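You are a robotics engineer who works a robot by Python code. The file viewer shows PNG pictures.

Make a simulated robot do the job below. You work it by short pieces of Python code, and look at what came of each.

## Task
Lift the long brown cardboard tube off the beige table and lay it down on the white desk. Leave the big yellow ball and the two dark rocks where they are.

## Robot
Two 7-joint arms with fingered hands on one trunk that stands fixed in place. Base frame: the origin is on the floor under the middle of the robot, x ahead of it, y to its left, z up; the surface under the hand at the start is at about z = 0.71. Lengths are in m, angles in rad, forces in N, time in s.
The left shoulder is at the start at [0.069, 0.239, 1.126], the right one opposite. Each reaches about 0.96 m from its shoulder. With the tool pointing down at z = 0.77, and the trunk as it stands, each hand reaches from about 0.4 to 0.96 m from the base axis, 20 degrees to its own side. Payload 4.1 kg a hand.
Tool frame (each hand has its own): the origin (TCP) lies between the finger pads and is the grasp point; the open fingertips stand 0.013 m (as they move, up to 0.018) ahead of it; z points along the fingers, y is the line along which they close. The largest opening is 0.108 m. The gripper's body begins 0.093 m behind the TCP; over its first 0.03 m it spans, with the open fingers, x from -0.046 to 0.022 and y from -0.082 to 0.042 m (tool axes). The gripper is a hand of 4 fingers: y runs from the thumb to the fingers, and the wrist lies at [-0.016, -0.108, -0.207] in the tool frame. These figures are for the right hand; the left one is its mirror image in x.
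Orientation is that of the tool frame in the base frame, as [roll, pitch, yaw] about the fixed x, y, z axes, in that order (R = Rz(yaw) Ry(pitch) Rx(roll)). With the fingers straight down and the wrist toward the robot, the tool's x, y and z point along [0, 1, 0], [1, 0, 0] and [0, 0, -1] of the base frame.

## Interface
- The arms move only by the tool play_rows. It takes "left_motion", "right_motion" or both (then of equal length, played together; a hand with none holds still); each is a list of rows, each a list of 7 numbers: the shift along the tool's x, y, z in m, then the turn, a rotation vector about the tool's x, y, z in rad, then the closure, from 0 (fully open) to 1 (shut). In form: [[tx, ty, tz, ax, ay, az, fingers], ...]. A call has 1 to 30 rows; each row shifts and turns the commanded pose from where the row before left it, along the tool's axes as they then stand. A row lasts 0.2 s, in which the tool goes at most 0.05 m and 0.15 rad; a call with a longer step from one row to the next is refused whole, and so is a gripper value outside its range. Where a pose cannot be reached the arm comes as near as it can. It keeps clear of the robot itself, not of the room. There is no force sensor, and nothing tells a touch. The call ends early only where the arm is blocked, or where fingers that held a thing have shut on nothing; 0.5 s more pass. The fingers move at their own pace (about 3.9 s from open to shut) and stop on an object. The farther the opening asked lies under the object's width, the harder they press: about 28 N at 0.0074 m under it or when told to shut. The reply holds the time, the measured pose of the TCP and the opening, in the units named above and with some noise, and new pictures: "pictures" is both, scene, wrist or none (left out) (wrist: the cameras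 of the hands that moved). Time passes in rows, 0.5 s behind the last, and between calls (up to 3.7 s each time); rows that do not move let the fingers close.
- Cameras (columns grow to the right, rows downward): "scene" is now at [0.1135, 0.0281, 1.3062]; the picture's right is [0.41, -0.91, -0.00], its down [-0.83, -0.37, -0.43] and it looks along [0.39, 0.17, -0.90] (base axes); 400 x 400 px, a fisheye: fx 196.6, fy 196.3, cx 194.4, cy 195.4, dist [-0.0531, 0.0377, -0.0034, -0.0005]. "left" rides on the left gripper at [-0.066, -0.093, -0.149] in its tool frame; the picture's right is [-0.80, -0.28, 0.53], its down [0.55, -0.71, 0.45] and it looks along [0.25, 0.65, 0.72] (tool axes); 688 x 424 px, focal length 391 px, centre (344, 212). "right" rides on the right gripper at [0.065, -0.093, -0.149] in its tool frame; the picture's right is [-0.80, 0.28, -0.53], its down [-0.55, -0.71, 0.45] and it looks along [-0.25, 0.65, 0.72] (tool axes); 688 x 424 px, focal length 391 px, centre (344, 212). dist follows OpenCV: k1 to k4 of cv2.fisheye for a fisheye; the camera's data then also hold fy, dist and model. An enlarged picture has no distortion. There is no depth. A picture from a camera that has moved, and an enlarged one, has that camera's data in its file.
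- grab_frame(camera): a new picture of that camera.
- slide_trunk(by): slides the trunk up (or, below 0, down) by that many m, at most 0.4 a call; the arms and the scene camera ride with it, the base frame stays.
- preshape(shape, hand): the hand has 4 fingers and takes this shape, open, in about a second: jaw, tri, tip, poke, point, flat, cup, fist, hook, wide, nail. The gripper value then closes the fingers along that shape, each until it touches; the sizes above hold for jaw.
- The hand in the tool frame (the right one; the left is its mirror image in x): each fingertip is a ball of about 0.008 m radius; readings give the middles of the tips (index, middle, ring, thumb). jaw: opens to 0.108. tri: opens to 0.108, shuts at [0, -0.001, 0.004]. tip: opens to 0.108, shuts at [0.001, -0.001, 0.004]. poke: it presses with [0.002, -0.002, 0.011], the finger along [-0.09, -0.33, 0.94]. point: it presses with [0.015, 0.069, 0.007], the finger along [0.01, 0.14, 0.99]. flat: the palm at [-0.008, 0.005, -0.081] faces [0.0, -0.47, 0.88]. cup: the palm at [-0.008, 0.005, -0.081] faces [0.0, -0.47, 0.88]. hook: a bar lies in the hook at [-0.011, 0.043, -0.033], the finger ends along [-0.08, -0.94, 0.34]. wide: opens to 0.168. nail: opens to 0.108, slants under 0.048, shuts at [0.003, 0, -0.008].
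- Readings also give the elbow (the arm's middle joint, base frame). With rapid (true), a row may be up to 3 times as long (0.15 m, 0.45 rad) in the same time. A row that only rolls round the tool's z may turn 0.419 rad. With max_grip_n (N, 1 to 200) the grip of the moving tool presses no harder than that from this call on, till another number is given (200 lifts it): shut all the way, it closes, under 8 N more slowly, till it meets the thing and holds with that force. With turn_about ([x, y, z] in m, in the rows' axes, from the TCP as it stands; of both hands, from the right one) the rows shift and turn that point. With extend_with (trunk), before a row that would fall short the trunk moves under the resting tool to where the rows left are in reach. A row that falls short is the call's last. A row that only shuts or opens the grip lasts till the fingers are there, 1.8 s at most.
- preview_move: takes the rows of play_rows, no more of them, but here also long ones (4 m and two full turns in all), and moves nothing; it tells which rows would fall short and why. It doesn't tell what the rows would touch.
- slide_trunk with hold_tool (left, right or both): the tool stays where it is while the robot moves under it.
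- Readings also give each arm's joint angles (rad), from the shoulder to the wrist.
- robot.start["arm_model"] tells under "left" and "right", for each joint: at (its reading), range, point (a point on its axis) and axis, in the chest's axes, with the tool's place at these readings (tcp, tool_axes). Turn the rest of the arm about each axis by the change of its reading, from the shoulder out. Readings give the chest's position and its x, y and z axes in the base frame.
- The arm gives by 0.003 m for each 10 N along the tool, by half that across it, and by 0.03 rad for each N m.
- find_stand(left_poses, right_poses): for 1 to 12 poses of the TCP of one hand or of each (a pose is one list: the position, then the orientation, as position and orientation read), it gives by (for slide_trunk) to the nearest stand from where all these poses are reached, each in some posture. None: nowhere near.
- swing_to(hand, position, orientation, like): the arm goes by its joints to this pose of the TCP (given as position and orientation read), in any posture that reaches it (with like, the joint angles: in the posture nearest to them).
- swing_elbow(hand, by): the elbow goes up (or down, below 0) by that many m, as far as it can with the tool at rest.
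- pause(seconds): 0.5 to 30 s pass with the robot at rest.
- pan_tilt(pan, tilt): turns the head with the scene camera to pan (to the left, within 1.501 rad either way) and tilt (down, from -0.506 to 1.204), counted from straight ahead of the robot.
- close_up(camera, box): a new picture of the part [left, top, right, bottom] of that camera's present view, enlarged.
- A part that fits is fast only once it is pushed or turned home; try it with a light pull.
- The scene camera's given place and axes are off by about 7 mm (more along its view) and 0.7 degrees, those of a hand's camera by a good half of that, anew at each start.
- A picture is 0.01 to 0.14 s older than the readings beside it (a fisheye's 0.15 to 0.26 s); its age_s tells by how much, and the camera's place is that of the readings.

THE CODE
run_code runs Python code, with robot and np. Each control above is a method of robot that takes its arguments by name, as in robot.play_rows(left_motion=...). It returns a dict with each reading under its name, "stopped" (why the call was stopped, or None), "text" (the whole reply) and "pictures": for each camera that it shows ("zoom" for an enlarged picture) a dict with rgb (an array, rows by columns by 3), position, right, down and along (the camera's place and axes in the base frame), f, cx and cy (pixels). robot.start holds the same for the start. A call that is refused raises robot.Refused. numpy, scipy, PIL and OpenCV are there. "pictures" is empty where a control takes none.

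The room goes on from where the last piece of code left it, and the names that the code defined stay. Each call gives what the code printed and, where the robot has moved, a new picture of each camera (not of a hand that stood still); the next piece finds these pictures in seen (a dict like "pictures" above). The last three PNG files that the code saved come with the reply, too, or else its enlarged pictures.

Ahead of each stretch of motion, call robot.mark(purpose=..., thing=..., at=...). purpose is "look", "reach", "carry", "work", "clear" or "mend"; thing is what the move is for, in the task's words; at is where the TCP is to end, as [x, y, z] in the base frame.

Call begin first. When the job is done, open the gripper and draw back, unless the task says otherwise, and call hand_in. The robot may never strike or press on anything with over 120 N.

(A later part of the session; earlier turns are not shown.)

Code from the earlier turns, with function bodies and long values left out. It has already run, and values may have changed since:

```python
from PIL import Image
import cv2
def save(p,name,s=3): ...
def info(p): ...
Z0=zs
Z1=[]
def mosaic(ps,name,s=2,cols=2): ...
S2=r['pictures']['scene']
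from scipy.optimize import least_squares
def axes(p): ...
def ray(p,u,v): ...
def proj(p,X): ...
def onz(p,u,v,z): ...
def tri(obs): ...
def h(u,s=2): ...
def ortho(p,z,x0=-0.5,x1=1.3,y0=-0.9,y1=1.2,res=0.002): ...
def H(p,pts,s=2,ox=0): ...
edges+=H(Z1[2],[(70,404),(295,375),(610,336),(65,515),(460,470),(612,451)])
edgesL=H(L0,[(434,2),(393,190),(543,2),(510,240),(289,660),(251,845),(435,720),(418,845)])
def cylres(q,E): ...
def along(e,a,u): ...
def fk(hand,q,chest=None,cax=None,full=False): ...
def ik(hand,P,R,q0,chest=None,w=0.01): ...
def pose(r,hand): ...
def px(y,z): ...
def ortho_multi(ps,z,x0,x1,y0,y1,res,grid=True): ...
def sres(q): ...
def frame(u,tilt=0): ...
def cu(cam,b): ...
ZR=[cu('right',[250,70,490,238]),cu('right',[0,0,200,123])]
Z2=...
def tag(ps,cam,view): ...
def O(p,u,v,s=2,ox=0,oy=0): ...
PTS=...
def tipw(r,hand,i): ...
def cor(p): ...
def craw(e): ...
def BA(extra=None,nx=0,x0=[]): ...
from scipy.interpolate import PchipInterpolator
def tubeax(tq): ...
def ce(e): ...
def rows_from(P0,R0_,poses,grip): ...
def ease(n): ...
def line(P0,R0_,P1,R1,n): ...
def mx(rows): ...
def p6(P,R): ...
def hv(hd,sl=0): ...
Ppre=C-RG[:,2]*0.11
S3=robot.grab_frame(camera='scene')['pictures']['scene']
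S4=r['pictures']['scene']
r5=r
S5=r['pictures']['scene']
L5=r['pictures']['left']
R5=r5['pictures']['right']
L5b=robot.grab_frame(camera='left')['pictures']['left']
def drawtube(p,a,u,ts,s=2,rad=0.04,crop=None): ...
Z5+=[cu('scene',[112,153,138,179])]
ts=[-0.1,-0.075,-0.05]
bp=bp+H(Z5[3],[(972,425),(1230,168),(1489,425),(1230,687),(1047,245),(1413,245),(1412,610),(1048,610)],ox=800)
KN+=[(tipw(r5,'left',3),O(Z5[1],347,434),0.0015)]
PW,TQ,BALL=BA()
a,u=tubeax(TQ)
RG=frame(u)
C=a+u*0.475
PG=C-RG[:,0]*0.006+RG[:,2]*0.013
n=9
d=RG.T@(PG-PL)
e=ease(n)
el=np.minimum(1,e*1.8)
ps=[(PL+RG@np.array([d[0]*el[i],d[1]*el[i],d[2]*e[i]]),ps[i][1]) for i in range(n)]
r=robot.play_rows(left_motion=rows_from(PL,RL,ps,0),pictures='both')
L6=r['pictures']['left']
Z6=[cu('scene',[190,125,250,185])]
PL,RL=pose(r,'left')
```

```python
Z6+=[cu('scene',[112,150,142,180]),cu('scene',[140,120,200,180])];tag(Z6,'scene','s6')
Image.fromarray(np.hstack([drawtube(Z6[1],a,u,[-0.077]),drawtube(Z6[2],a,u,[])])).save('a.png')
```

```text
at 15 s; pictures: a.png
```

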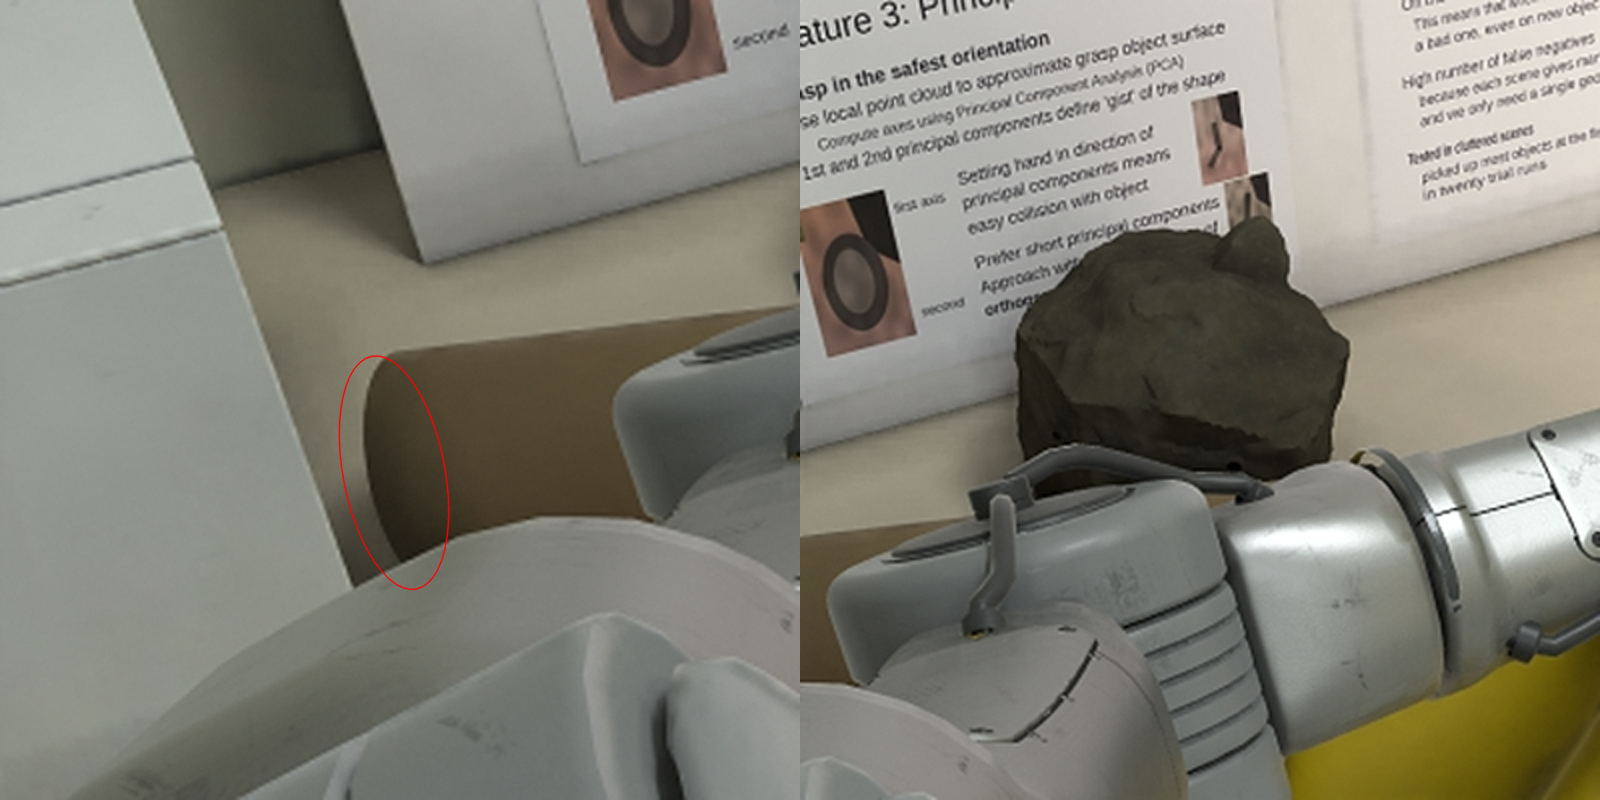

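```python
r=robot.play_rows(left_motion=[[0,0,0,0,0,0,1]]*2,pictures='both'); print(r['text'])
r7=r;L7=r['pictures']['left'];tag([L7],'left','l7');Z7=[cu('scene',[112,150,142,180]),cu('scene',[260,120,330,190])];tag(Z7,'scene','s7')
Image.fromarray(drawtube(L7,a,u,[0.48,0.55,0.65])).save('a.png');Image.fromarray(np.hstack([drawtube(p,a,u,[-0.067,1.027]) for p in Z7])).save('b.png')
```

```text
t: 18.2
left_position: [0.6224, 0.7171, 0.8602]
left_orientation: [3.141, 0.133, 2.66]
left_finger_gap: 0.0671
left_shape: jaw
left_fingertips: [[-0.0092, 0.0409, 0.0041], [0.009, 0.042, 0.0038], [0.0269, 0.0422, 0.0001], [0.0048, -0.0423, 0.0039]]
left_joint angles: [0.332, 1.016, -0.206, 1.316, 0.496, -1.187, 1.225]
left_elbow: [0.2025, 0.5542, 1.0447]
right_position: [0.4578, -0.68, 1.1295]
right_orientation: [-3.141, 0.004, 0.873]
right_finger_gap: 0.1081
right_shape: jaw
right_fingertips: [[0.009, 0.0614, 0.0033], [-0.0095, 0.0617, 0.0046], [-0.0277, 0.0628, 0.0001], [-0.0067, -0.061, 0.0021]]
right_joint angles: [0.358, 2.288, -0.808, 2.026, 1.408, -0.614, 1.19]
right_elbow: [0.0525, -0.5421, 1.4617]
left joints allow a turn about the tool's z of: [1.571, -1.222]
trunk travel left (down, up): [-0.732, 0.208]
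chest position: [0.0044, 0.0007, 1.2262]
chest axes: [[1.0, 0.0, -0.003], [0.0, 1.0, -0.0006], [0.003, 0.0006, 1.0]]
head pan, tilt: [1.101, 0.801]
at 18 s; pictures: scene, left, a.png, b.png
```

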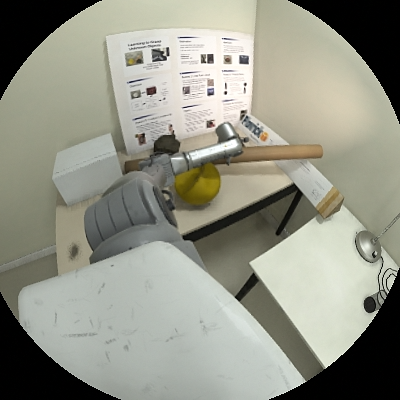

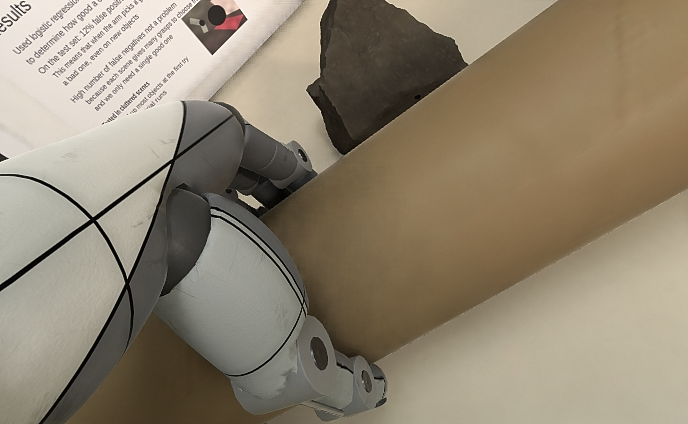

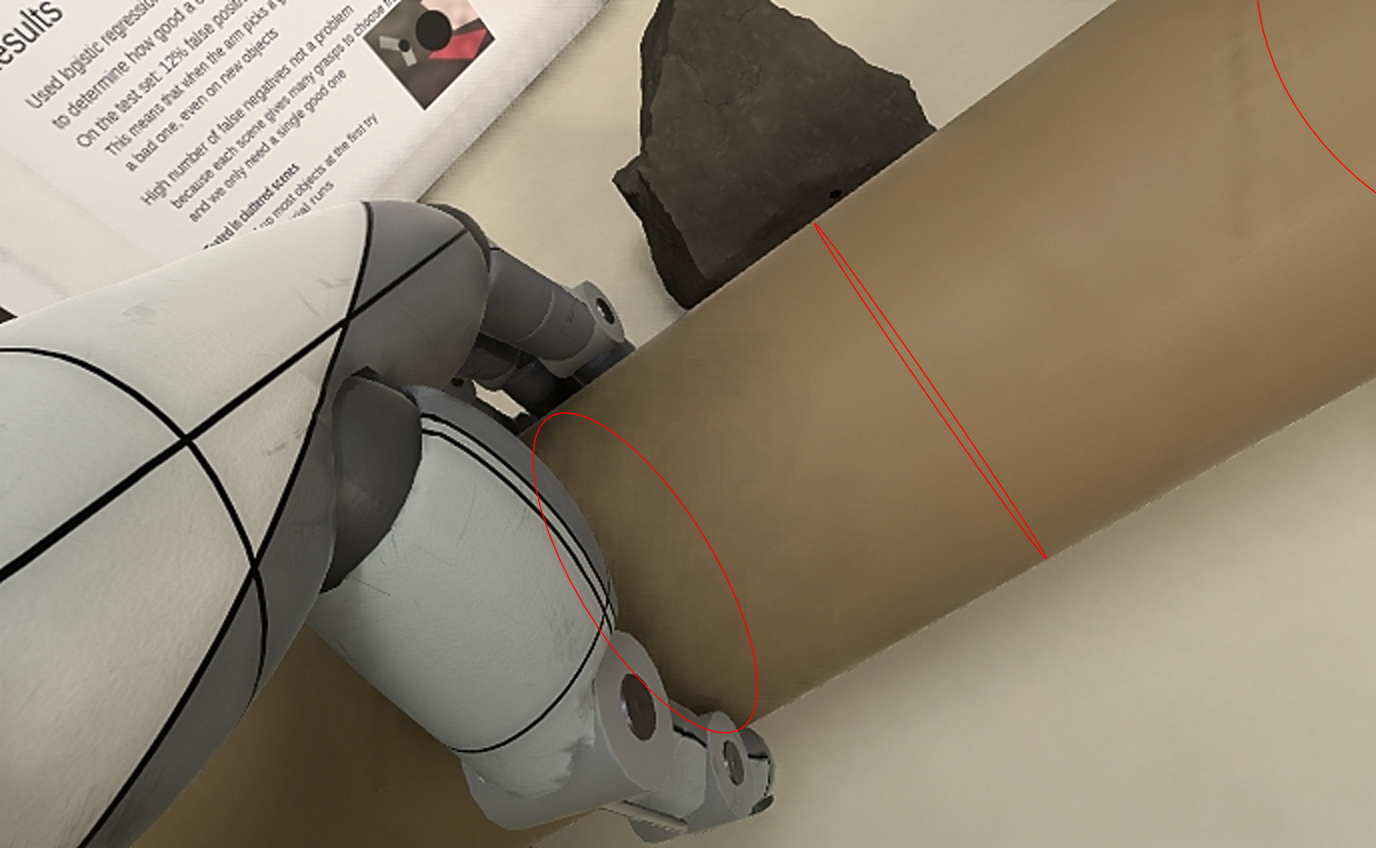

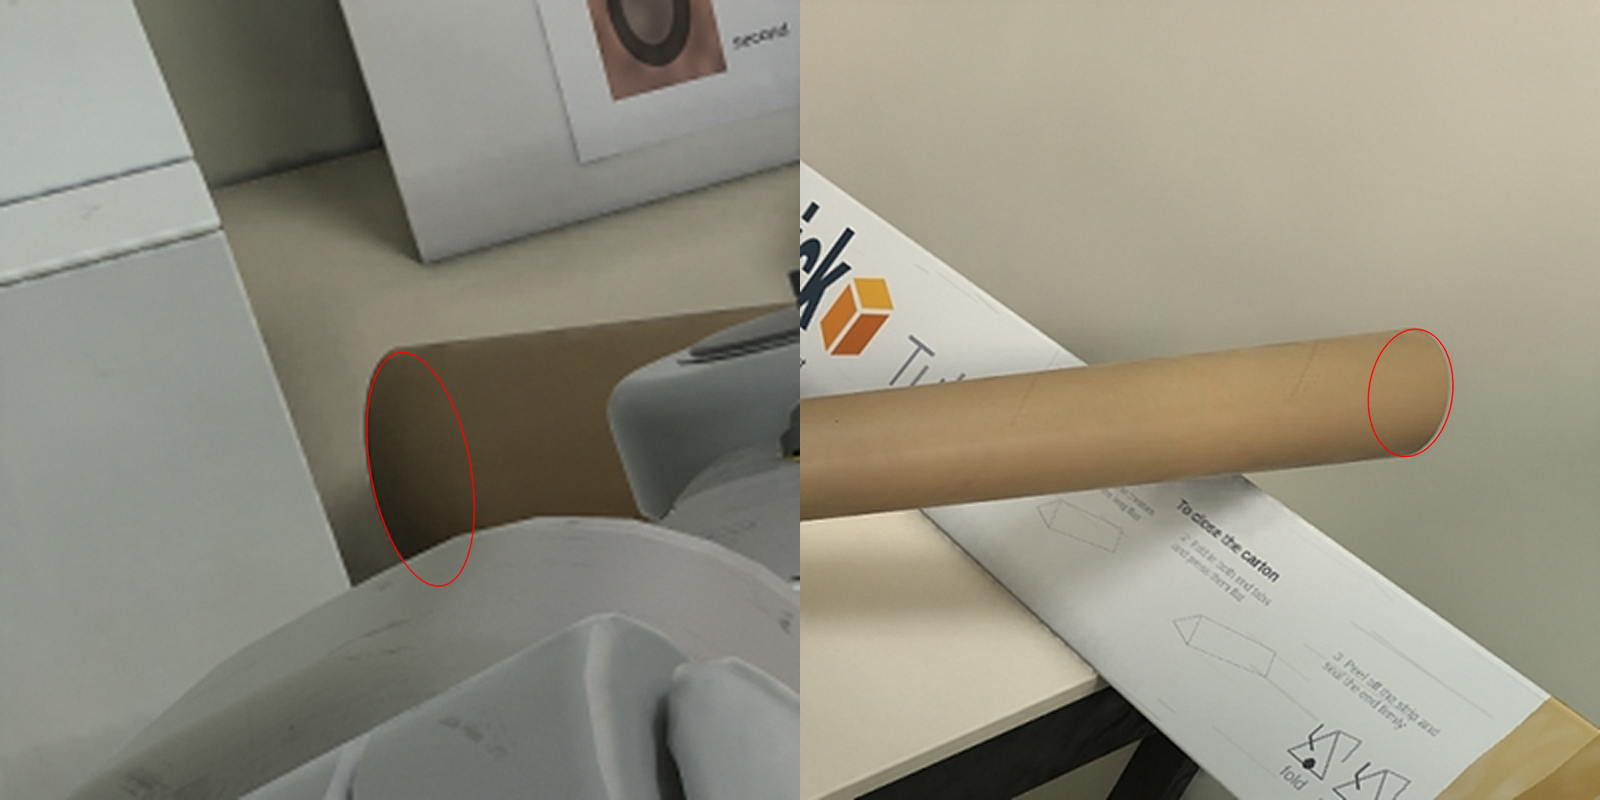

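```python
robot.mark(purpose='carry',thing='long brown cardboard tube',at=[0.69,-0.16,0.735])
PL,RL=pose(r7,'left'); Ct=RL.T@(a+u*0.48-PL); ut=RL.T@u; print(Ct,ut)
r=robot.play_rows(left_motion=rows_from(PL,RL,line(PL,RL,PL+[0,0,0.06],RL,7),1),pictures='both'); print(r['text'][:420],r['stopped'])
r8=r;L8=r['pictures']['left'];tag([L8],'left','l8');Z8=[cu('scene',[105,125,175,195]),cu('scene',[265,110,345,190])];tag(Z8,'scene','s8')
PL,RL=pose(r8,'left');Cw=PL+RL@Ct;uw=RL@ut
Image.fromarray(drawtube(L8,Cw,uw,[0,0.07,0.14])).save('a.png');Image.fromarray(np.hstack([drawtube(p,Cw,uw,[-0.547,-0.3,0.547]) for p in Z8])).save('b.png')
```

```text
[-0.0006  0.001  -0.0119] [-1.      0.0019 -0.0024]
t: 20.8
left_position: [0.6223, 0.7159, 0.9217]
left_orientation: [3.139, 0.133, 2.66]
left_finger_gap: 0.0671
left_shape: jaw
left_fingertips: [[-0.0092, 0.0409, 0.0041], [0.009, 0.042, 0.0038], [0.0269, 0.0422, 0.0001], [0.0048, -0.0423, 0.0039]]
left_joint angles: [0.353, 1.079, -0.157, 1.401, 0.552, -1.302, 1.203]
left_elbow: [0.2005, 0.5629, 1.0701]
right_position: [0.4573, -0.6806, 1.1298]
right_orientation: [- None
at 21 s; pictures: scene, left, a.png, b.png
```

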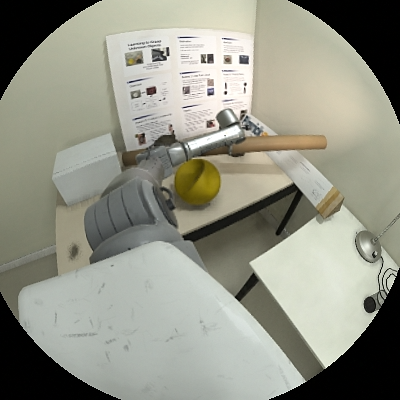

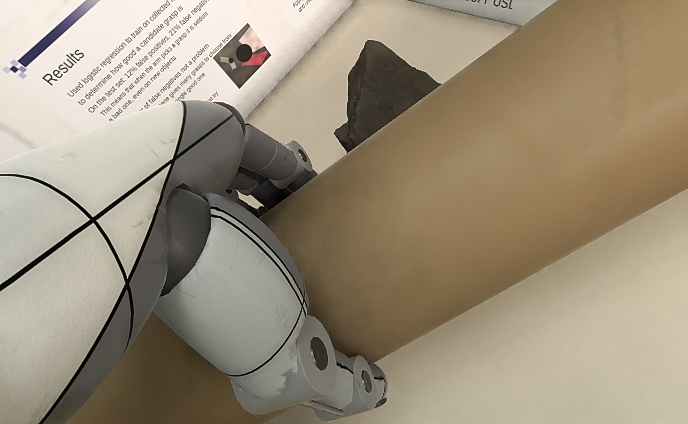

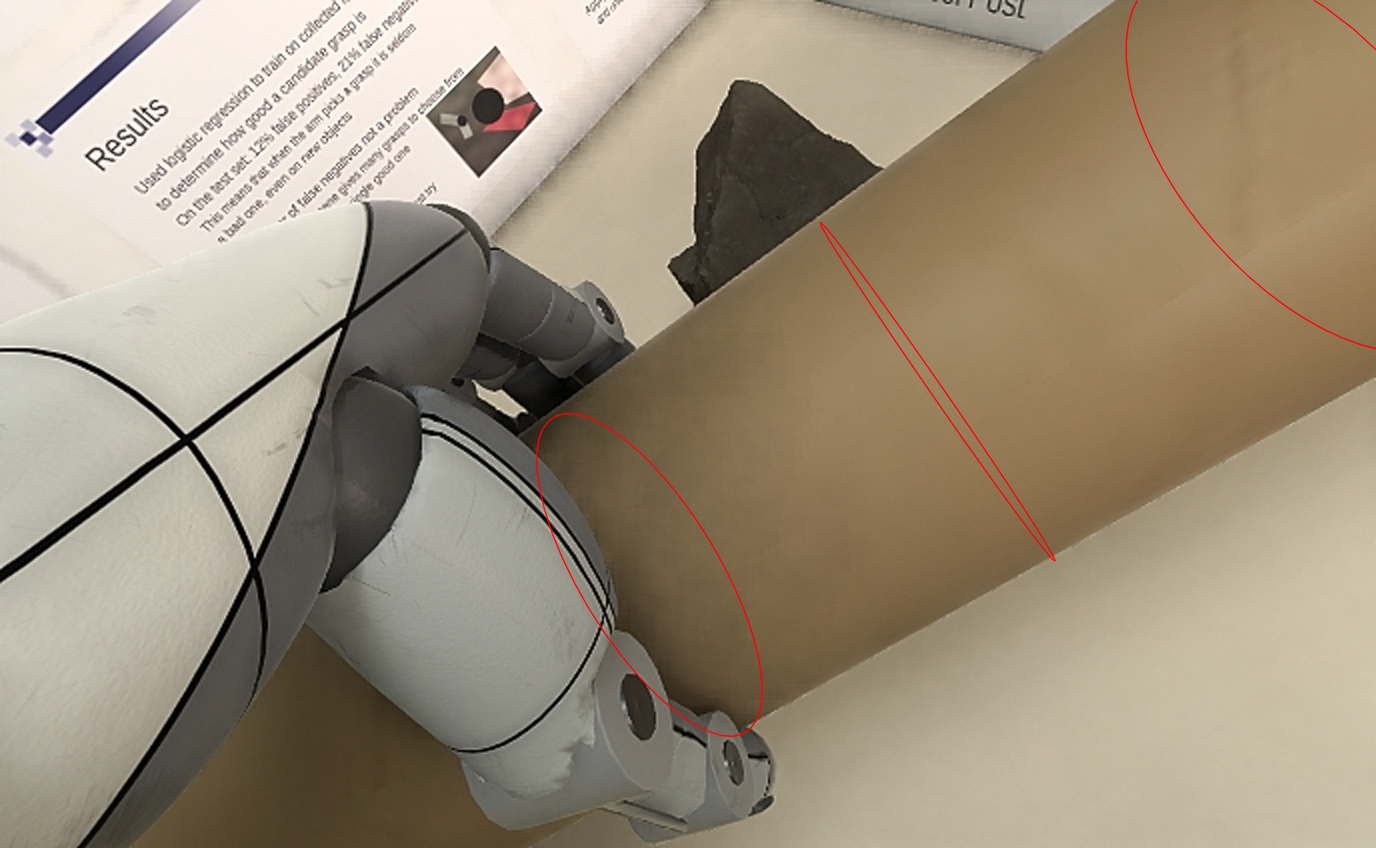

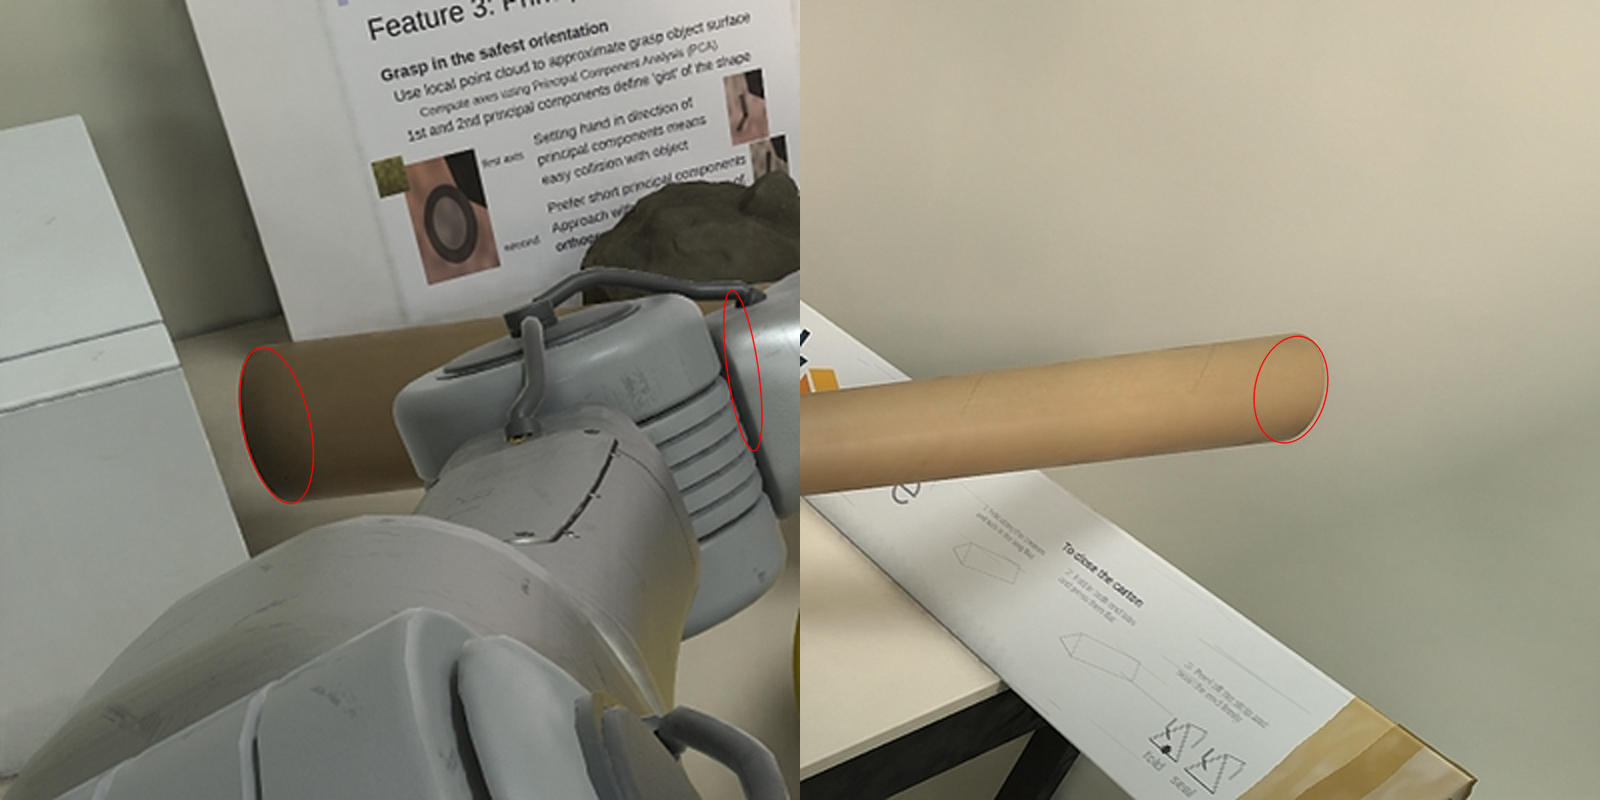

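```python
ZD=0.707
def W(e,z=ZD): return onz(*ce(e),z)
print('wall',W(O(Z2[0],458,366)),W(O(Z2[0],640,334)),W(O(Z0[0],622,525)),W(O(Z0[0],798,567)),W(O(Z1[5],1250,402,2,800)))
print('front',W(O(Z2[6],255,286)),W(O(Z2[6],798,82)),W(O(Z2[2],2,590)),W(O(Z2[2],490,407)))
def circ(P):
    P=np.array(P)[:,:2];s=least_squares(lambda q:np.linalg.norm(P-q[:2],axis=1)-q[2],[*P.mean(0),0.05]);return s.x,np.abs(s.fun).max()
print('lamp',circ([W(e) for e in H(Z2[4],[(28,500),(70,552),(150,594),(260,609),(380,598),(470,568),(525,530)])+[O(ZR[0],*p,1,0,424) for p in [(79,560),(100,625),(160,688),(230,720),(280,724)]]]))
print('cup',circ([W(e) for e in H(Z2[1],[(1206,385),(1225,408),(1257,416),(1290,408),(1308,385)],ox=800)]))
print('scale',[W(e,ZD+0.018) for e in H(Z2[2],[(68,265),(170,418),(188,434),(340,385)])])
print('ridge',tri([ce(O(Z2[5],497,166)),ce(O(Z0[0],617,458)),ce(O(Z1[5],473,345)),ce(O(Z8[1],675,779))]))
print('rock2 top',tri([ce(O(L5,850,138)),ce(O(Z5[1],503,303)),ce(O(L8,740,81))]))
print('rock1 top',[W(O(Z6[2],455,217),z) for z in (0.85,0.9,0.95)],'poster',W(O(Z6[1],422,263),0.759))
Image.fromarray(ortho_multi([cor(p) for p in (S2,Z2[0],Z2[2],Z2[1],Z2[4],Z2[5])],ZD,0.1,1.3,-0.7,0.6,0.00125)).save('a.png')
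```

```text
wall [1.2044 0.2084 0.707 ] [ 1.2006 -0.0305  0.707 ] [1.2003 0.1979 0.707 ] [ 1.2078 -0.0499  0.707 ] [1.1986 0.1888 0.707 ]
front [0.4343 0.2486 0.707 ] [0.4343 0.0029 0.707 ] [ 0.4342 -0.199   0.707 ] [ 0.4339 -0.6588  0.707 ]
lamp (array([ 1.0814, -0.1041,  0.101 ]), np.float64(0.003025913567725441))
cup (array([ 0.8059, -0.3038,  0.0415]), np.float64(0.00019871288738852744))
scale [array([ 0.7023, -0.3912,  0.725 ]), array([ 0.51  , -0.3843,  0.725 ]), array([ 0.4913, -0.3893,  0.725 ]), array([ 0.4884, -0.5394,  0.725 ])]
ridge (array([0.9733, 0.1838, 0.8923]), [0.0008, 0.0014, 0.0014, 0.0005])
rock2 top (array([0.8139, 0.8906, 0.8825]), [0.0013, 0.0014, 0.0007])
rock1 top [array([0.4822, 1.1134, 0.85  ]), array([0.4484, 1.0244, 0.9   ]), array([0.4146, 0.9354, 0.95  ])] poster [0.1762 1.1563 0.759 ]
at 21 s; pictures: a.png
```

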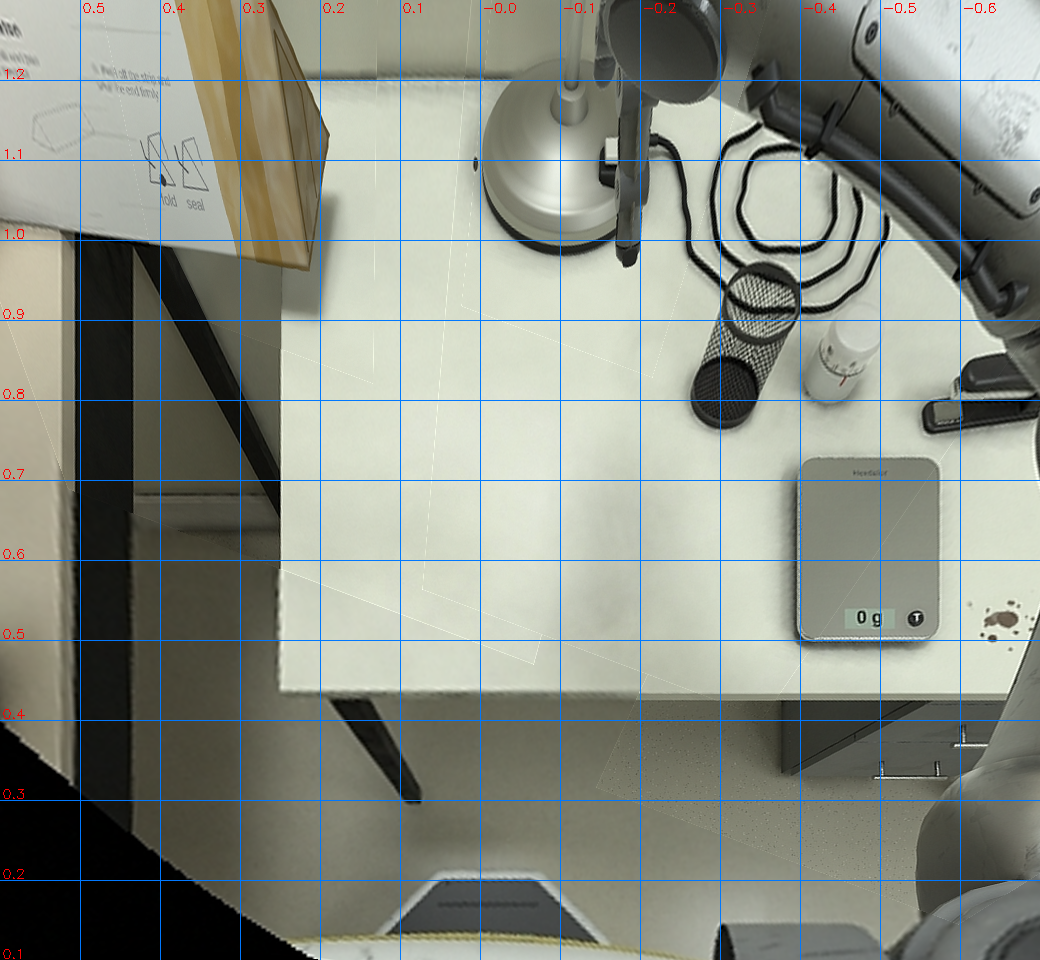

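```python
HL=0.547
def toolpose(c,hd,sl):
    R=frame(hv(hd,sl)); return np.array(c)-R@Ct,R
hd0=np.degrees(np.arctan2(-RL[1,0],-RL[0,0])); sl0=np.arcsin(-RL[2,0]); print(Cw,hd0,sl0)
KP=np.array([[*Cw,hd0,sl0],[0.61,0.69,1.035,-29,0.03],[0.61,0.53,1.05,-50,0],[0.62,0.30,1.03,-85,0],[0.645,0.05,1.0,-120,0],[0.685,-0.16,0.965,-146,0]])
dd=np.r_[0,np.cumsum(np.linalg.norm(np.diff(KP[:,:3],axis=0),axis=1))]; sp=PchipInterpolator(dd/dd[-1],KP)
v=np.minimum(1,np.minimum(np.arange(1,31),np.arange(30,0,-1))/6.5); ss=np.cumsum(v)/v.sum()
path=[toolpose(k[:3],k[3],k[4]) for k in sp(ss)]
def segd(P,A,B):
    A=np.array(A);B=np.array(B);t=np.clip((P-A)@(B-A)/((B-A)@(B-A)),0,1);return np.linalg.norm(P-A-t[:,None]*(B-A),axis=1).min()
def clear(P,R):
    T=P+R@Ct+np.linspace(-HL,HL,111)[:,None]*(R@ut)
    return dict(ball=np.linalg.norm(T-[0.40,0.635,0.855],axis=1).min()-.145,ridge=segd(T,[0.973,0.184,0.893],[1.11,1.1,0.893])-.04,cedge=segd(T,[0.973,0.184,0.893],[1.05,0.171,0.76])-.04,wall=1.2-T[:,0].max()-.025,stem=segd(T,[1.1,-0.106,0.75],[1.15,-0.1,1.25])-.05,poster=1.15-T[:,1].max()-.04,rhand=segd(T,[0.457,-0.68,1.13],[0.36,-0.62,1.34])-.12,body=np.linalg.norm(T[:,:2],axis=1).min())
qq=np.array(r8['left_joint angles'])
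for i,(P,R) in enumerate(path):
    qq,e1,e2=ik('left',P,R,qq,r8['chest position'])
    if i%2: print(i,P,{k:round(float(x),2) for k,x in clear(P,R).items()},fk('left',qq,r8['chest position'],full=True)[2][3])
lm=rows_from(PL,RL,path,1);print(mx(lm))
print(robot.preview_move(left_motion=lm)['text'])
print(robot.preview_move(left_motion=rows_from(PL,RL,path[2::3]+[toolpose([0.697,-0.158,0.745],-146,0)],1))['text'])
```

```text
[0.6218 0.7172 0.9336] -27.59322649520102 0.13300000000000006
1 [0.6191 0.7149 0.9455] {'ball': 0.05, 'ridge': 0.07, 'cedge': 0.29, 'wall': 0.07, 'stem': 0.52, 'poster': 0.14, 'rhand': 1.2, 'body': 0.92} [0.2077 0.5683 1.0799]
3 [0.6126 0.7054 0.9954] {'ball': 0.07, 'ridge': 0.1, 'cedge': 0.29, 'wall': 0.08, 'stem': 0.5, 'poster': 0.15, 'rhand': 1.18, 'body': 0.91} [0.2124 0.5762 1.1036]
5 [0.6093 0.6772 1.0268] {'ball': 0.08, 'ridge': 0.12, 'cedge': 0.25, 'wall': 0.09, 'stem': 0.46, 'poster': 0.16, 'rhand': 1.14, 'body': 0.89} [0.2167 0.5787 1.1154]
7 [0.609  0.5972 1.0359] {'ball': 0.07, 'ridge': 0.12, 'cedge': 0.14, 'wall': 0.15, 'stem': 0.31, 'poster': 0.16, 'rhand': 0.97, 'body': 0.85} [0.2154 0.5769 1.1089]
9 [0.609  0.5104 1.0378] {'ball': 0.07, 'ridge': 0.14, 'cedge': 0.14, 'wall': 0.23, 'stem': 0.21, 'poster': 0.16, 'rhand': 0.78, 'body': 0.79} [0.2248 0.5693 1.0987]
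11 [0.6113 0.4319 1.0327] {'ball': 0.07, 'ridge': 0.23, 'cedge': 0.23, 'wall': 0.33, 'stem': 0.23, 'poster': 0.18, 'rhand': 0.62, 'body': 0.74} [0.2432 0.5557 1.0868]
13 [0.6157 0.3534 1.0239] {'ball': 0.09, 'ridge': 0.3, 'cedge': 0.3, 'wall': 0.43, 'stem': 0.34, 'poster': 0.22, 'rhand': 0.46, 'body': 0.68} [0.2695 0.5347 1.0739]
15 [0.6207 0.2751 1.0155] {'ball': 0.13, 'ridge': 0.33, 'cedge': 0.33, 'wall': 0.54, 'stem': 0.44, 'poster': 0.29, 'rhand': 0.34, 'body': 0.63} [0.3014 0.5054 1.0625]
17 [0.6273 0.1969 1.0068] {'ball': 0.2, 'ridge': 0.31, 'cedge': 0.32, 'wall': 0.45, 'stem': 0.49, 'poster': 0.37, 'rhand': 0.24, 'body': 0.59} [0.3353 0.468  1.054 ]
19 [0.6358 0.1189 0.9972] {'ball': 0.29, 'ridge': 0.2, 'cedge': 0.27, 'wall': 0.34, 'stem': 0.48, 'poster': 0.48, 'rhand': 0.19, 'body': 0.55} [0.3674 0.4238 1.0498]
21 [0.6458 0.0414 0.9867] {'ball': 0.39, 'ridge': 0.1, 'cedge': 0.19, 'wall': 0.25, 'stem': 0.43, 'poster': 0.6, 'rhand': 0.18, 'body': 0.53} [0.3956 0.3739 1.0506]
23 [ 0.6585 -0.0356  0.9749] {'ball': 0.5, 'ridge': 0.05, 'cedge': 0.09, 'wall': 0.16, 'stem': 0.34, 'poster': 0.73, 'rhand': 0.19, 'body': 0.52} [0.4189 0.3183 1.0575]
25 [ 0.6716 -0.1003  0.9638] {'ball': 0.6, 'ridge': 0.04, 'cedge': 0.04, 'wall': 0.09, 'stem': 0.25, 'poster': 0.85, 'rhand': 0.21, 'body': 0.52} [0.4338 0.2656 1.0692]
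27 [ 0.6808 -0.1413  0.9563] {'ball': 0.66, 'ridge': 0.08, 'cedge': 0.08, 'wall': 0.05, 'stem': 0.18, 'poster': 0.93, 'rhand': 0.22, 'body': 0.52} [0.4403 0.2284 1.0801]
29 [ 0.6849 -0.1589  0.9531] {'ball': 0.68, 'ridge': 0.1, 'cedge': 0.1, 'wall': 0.04, 'stem': 0.15, 'poster': 0.96, 'rhand': 0.22, 'body': 0.52} [0.4421 0.2113 1.0858]
(np.float64(0.04629814844357759), np.float64(0.11356819436100034))
every row is in reach
left fingertips at the last pose, as now bent (base frame): [[0.701, -0.196, 0.952], [0.717, -0.187, 0.952], [0.732, -0.178, 0.956], [0.666, -0.119, 0.953]]
every row is in reach
left fingertips at the last pose, as now bent (base frame): [[0.714, -0.195, 0.732], [0.73, -0.185, 0.732], [0.745, -0.176, 0.736], [0.679, -0.117, 0.733]]
at 21 s; pictures: scene
```

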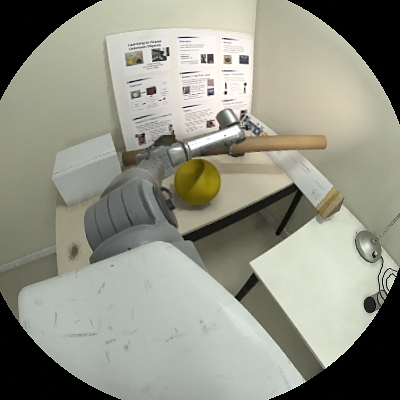

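```python
KP=np.array([[*Cw,hd0,sl0],[0.61,0.69,1.035,-29,0.03],[0.61,0.53,1.05,-50,0],[0.62,0.30,1.04,-85,0],[0.64,0.05,1.02,-120,0],[0.678,-0.168,0.985,-146,0]])
dd=np.r_[0,np.cumsum(np.linalg.norm(np.diff(KP[:,:3],axis=0),axis=1))]; sp=PchipInterpolator(dd/dd[-1],KP)
path=[toolpose(k[:3],k[3],k[4]) for k in sp(ss)]
cl=[clear(*p) for p in path];print({k:round(float(min(c[k] for c in cl)),3) for k in cl[0]})
lm=rows_from(PL,RL,path,1);print(mx(lm));assert mx(lm)[0]<0.05
assert 'every row is in reach' in robot.preview_move(left_motion=lm)['text']
robot.mark(purpose='carry',thing='long brown cardboard tube',at=[0.697,-0.158,0.735])
r=robot.play_rows(left_motion=lm,pictures='both'); print(r['text'])
S9a=r['pictures']['scene']
r=robot.pan_tilt(pan=0.0,tilt=0.85);r9=r;S9=r['pictures']['scene'];L9=robot.grab_frame(camera='left')['pictures']['left'];tag([S9],'scene','s9');tag([L9],'left','l9');tag([S9a],'scene','s9a')
PL,RL=pose(r9,'left');Cw=PL+RL@Ct;uw=RL@ut;print(Cw,uw)
Image.fromarray(drawtube(L9,Cw,uw,[0,0.07,0.14])).save('a.png');Image.fromarray(drawtube(S9,Cw,uw,[-HL,0,HL],3)).save('b.png');save(S9a,'c.png')
```

```text
{'ball': 0.042, 'ridge': 0.065, 'cedge': 0.065, 'wall': 0.044, 'stem': 0.146, 'poster': 0.143, 'rhand': 0.172, 'body': 0.517}
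(np.float64(0.04645955349234528), np.float64(0.11401665433441373))
t: 28.1
left_position: [0.6788, -0.1647, 0.9748]
left_orientation: [3.139, 0.001, 0.596]
left_finger_gap: 0.064
left_shape: jaw
left_fingertips: [[-0.0092, 0.0409, 0.0041], [0.009, 0.042, 0.0038], [0.0269, 0.0422, 0.0001], [0.0048, -0.0423, 0.0039]]
left_joint angles: [1.166, 0.199, -0.915, 1.443, 0.899, -1.229, 0.302]
left_elbow: [0.4444, 0.216, 1.093]
right_position: [0.4587, -0.6834, 1.1295]
right_orientation: [-3.139, 0.002, 0.873]
right_finger_gap: 0.1081
right_shape: jaw
right_fingertips: [[0.009, 0.0614, 0.0033], [-0.0095, 0.0617, 0.0046], [-0.0277, 0.0628, 0.0001], [-0.0067, -0.061, 0.0021]]
right_joint angles: [0.361, 2.295, -0.812, 2.035, 1.405, -0.613, 1.196]
right_elbow: [0.0479, -0.5401, 1.4614]
left joints allow a turn about the tool's z of: [1.047, -1.745]
trunk travel left (down, up): [-0.732, 0.208]
chest position: [0.0045, -0.0017, 1.2256]
chest axes: [[1.0, 0.0, -0.004], [0.0, 1.0, 0.0025], [0.004, -0.0025, 1.0]]
head pan, tilt: [1.101, 0.801]
[ 0.6789 -0.1659  0.9867] [-0.8265 -0.5629  0.0034]
at 30 s; pictures: scene, left, a.png, b.png, c.png
```

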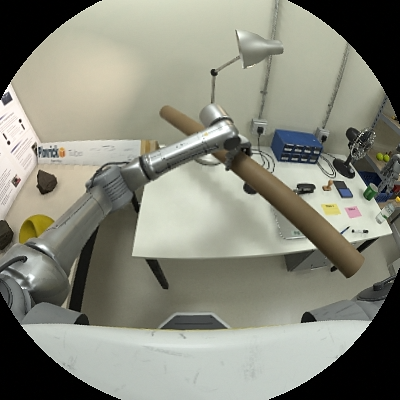

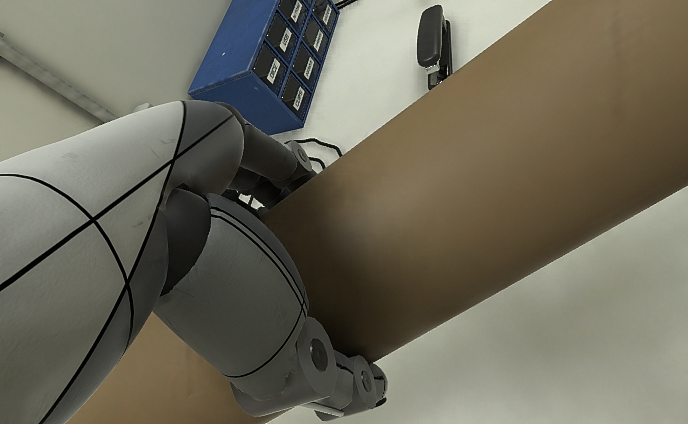

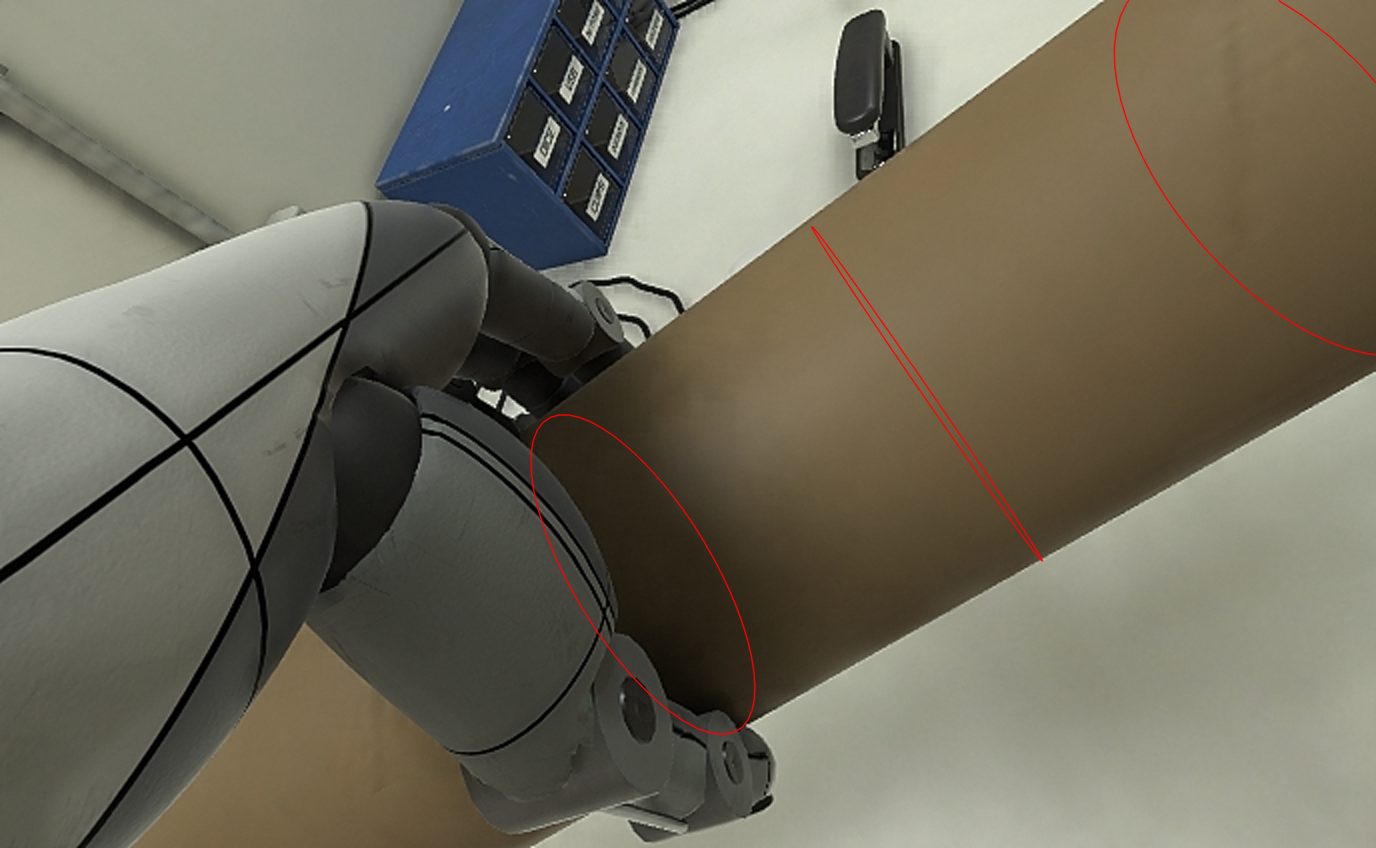

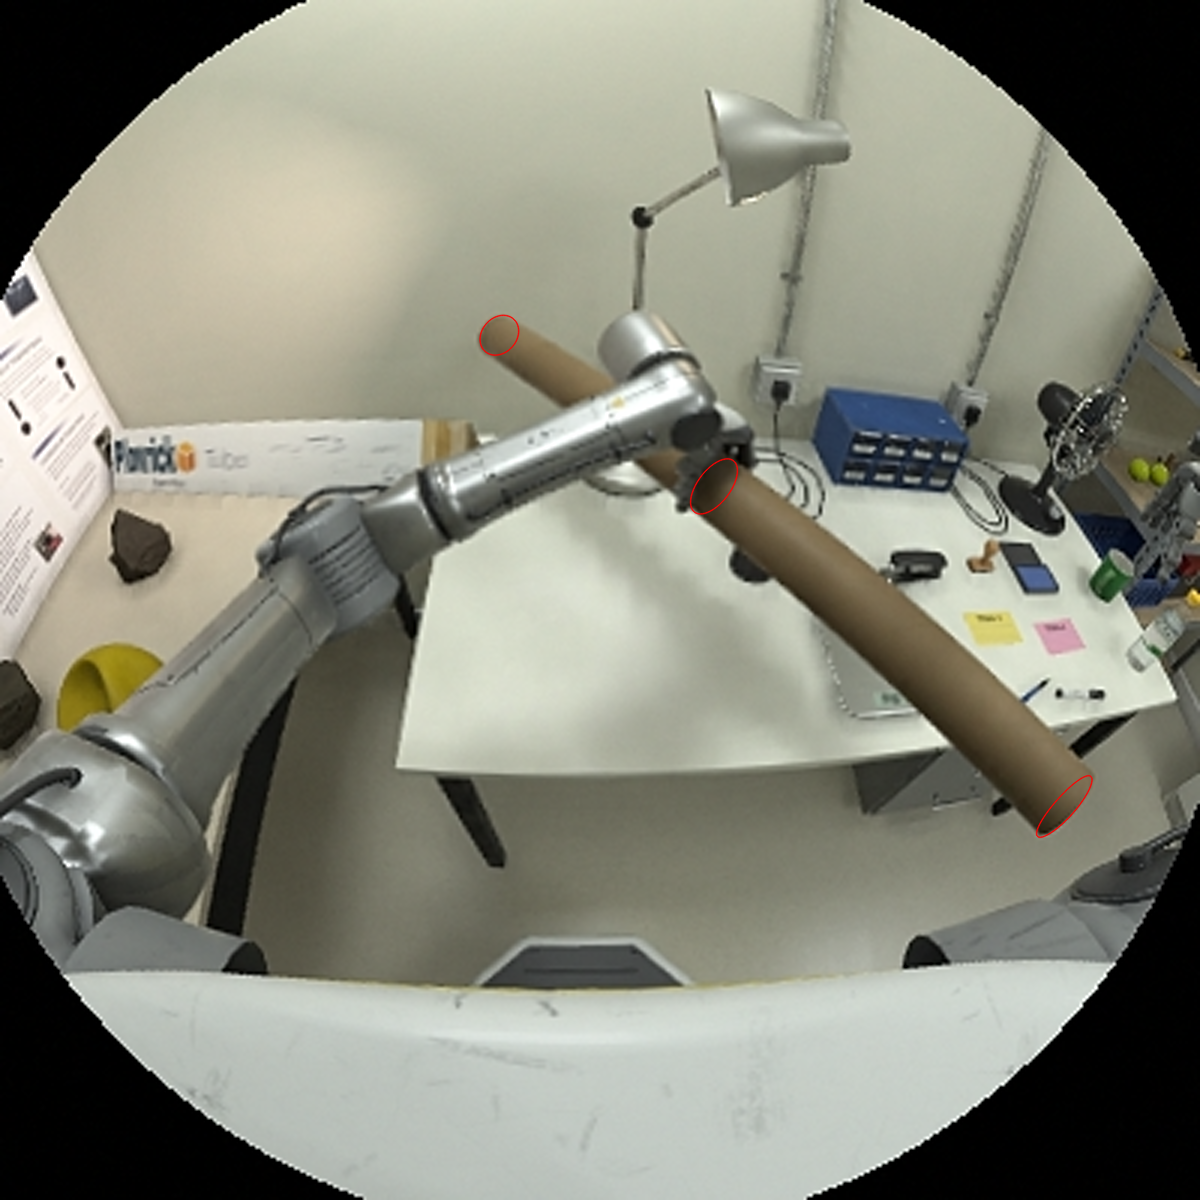

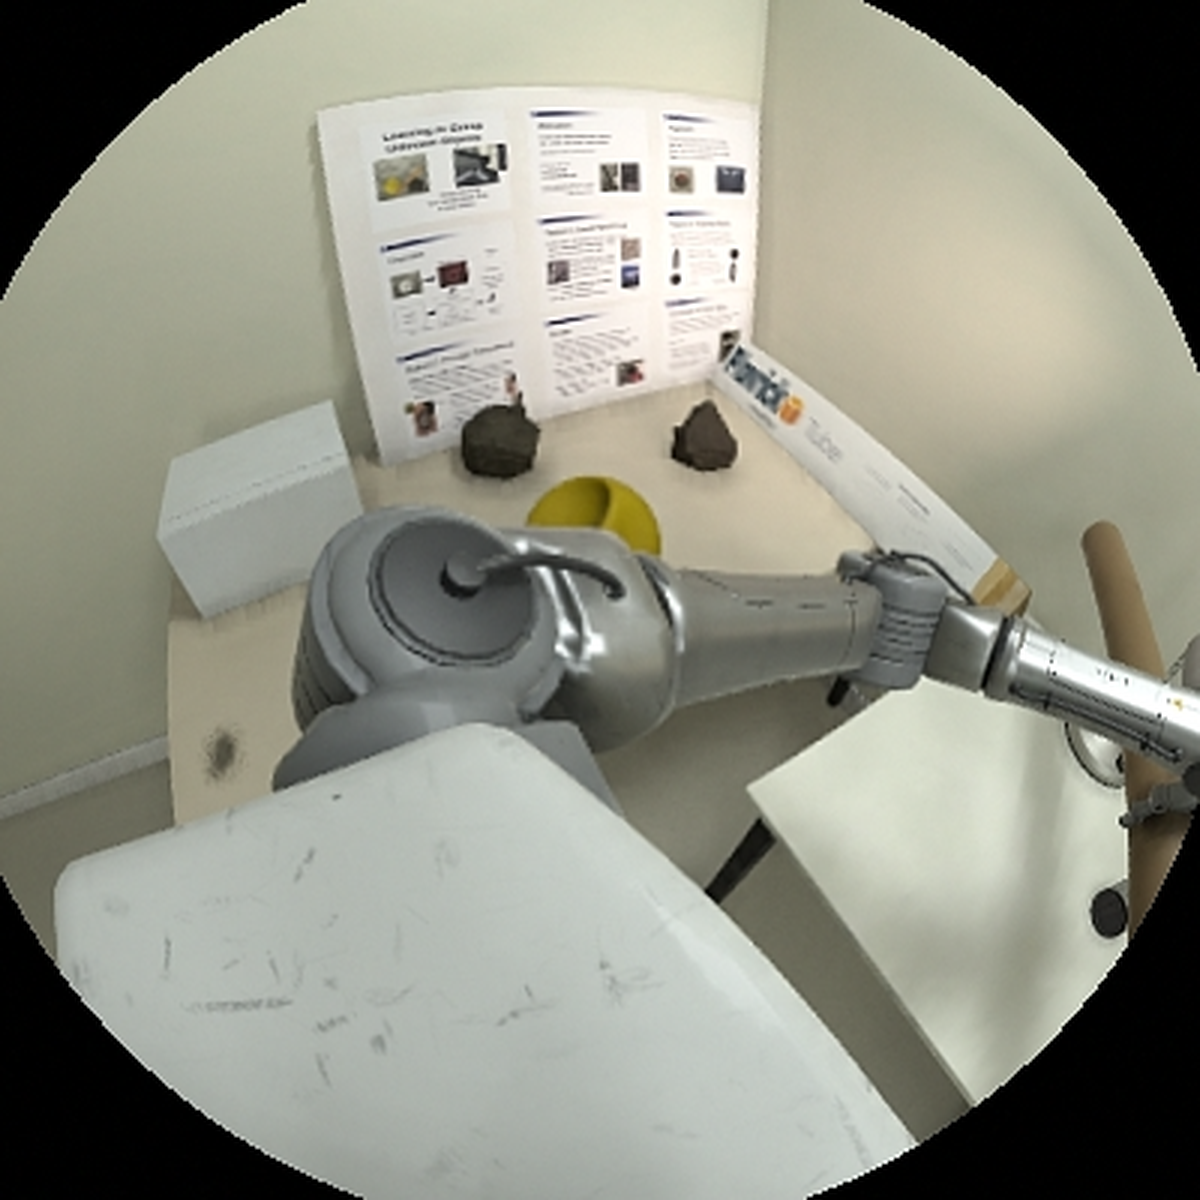

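```python
Z9=[cu('scene',[152,95,202,145]),cu('scene',[325,235,375,285]),cu('scene',[312,185,367,240]),cu('scene',[265,120,330,185])];tag(Z9,'scene','s9')
R9=robot.grab_frame(camera='right')['pictures']['right'];tag([R9],'right','r9')
Image.fromarray(np.hstack([drawtube(p,Cw,uw,[-HL,HL]) for p in Z9[:2]])).save('a.png');mosaic(Z9[2:],'b.png');save(R9,'c.png',2)
```

```text
at 30 s; pictures: a.png, b.png, c.png
```

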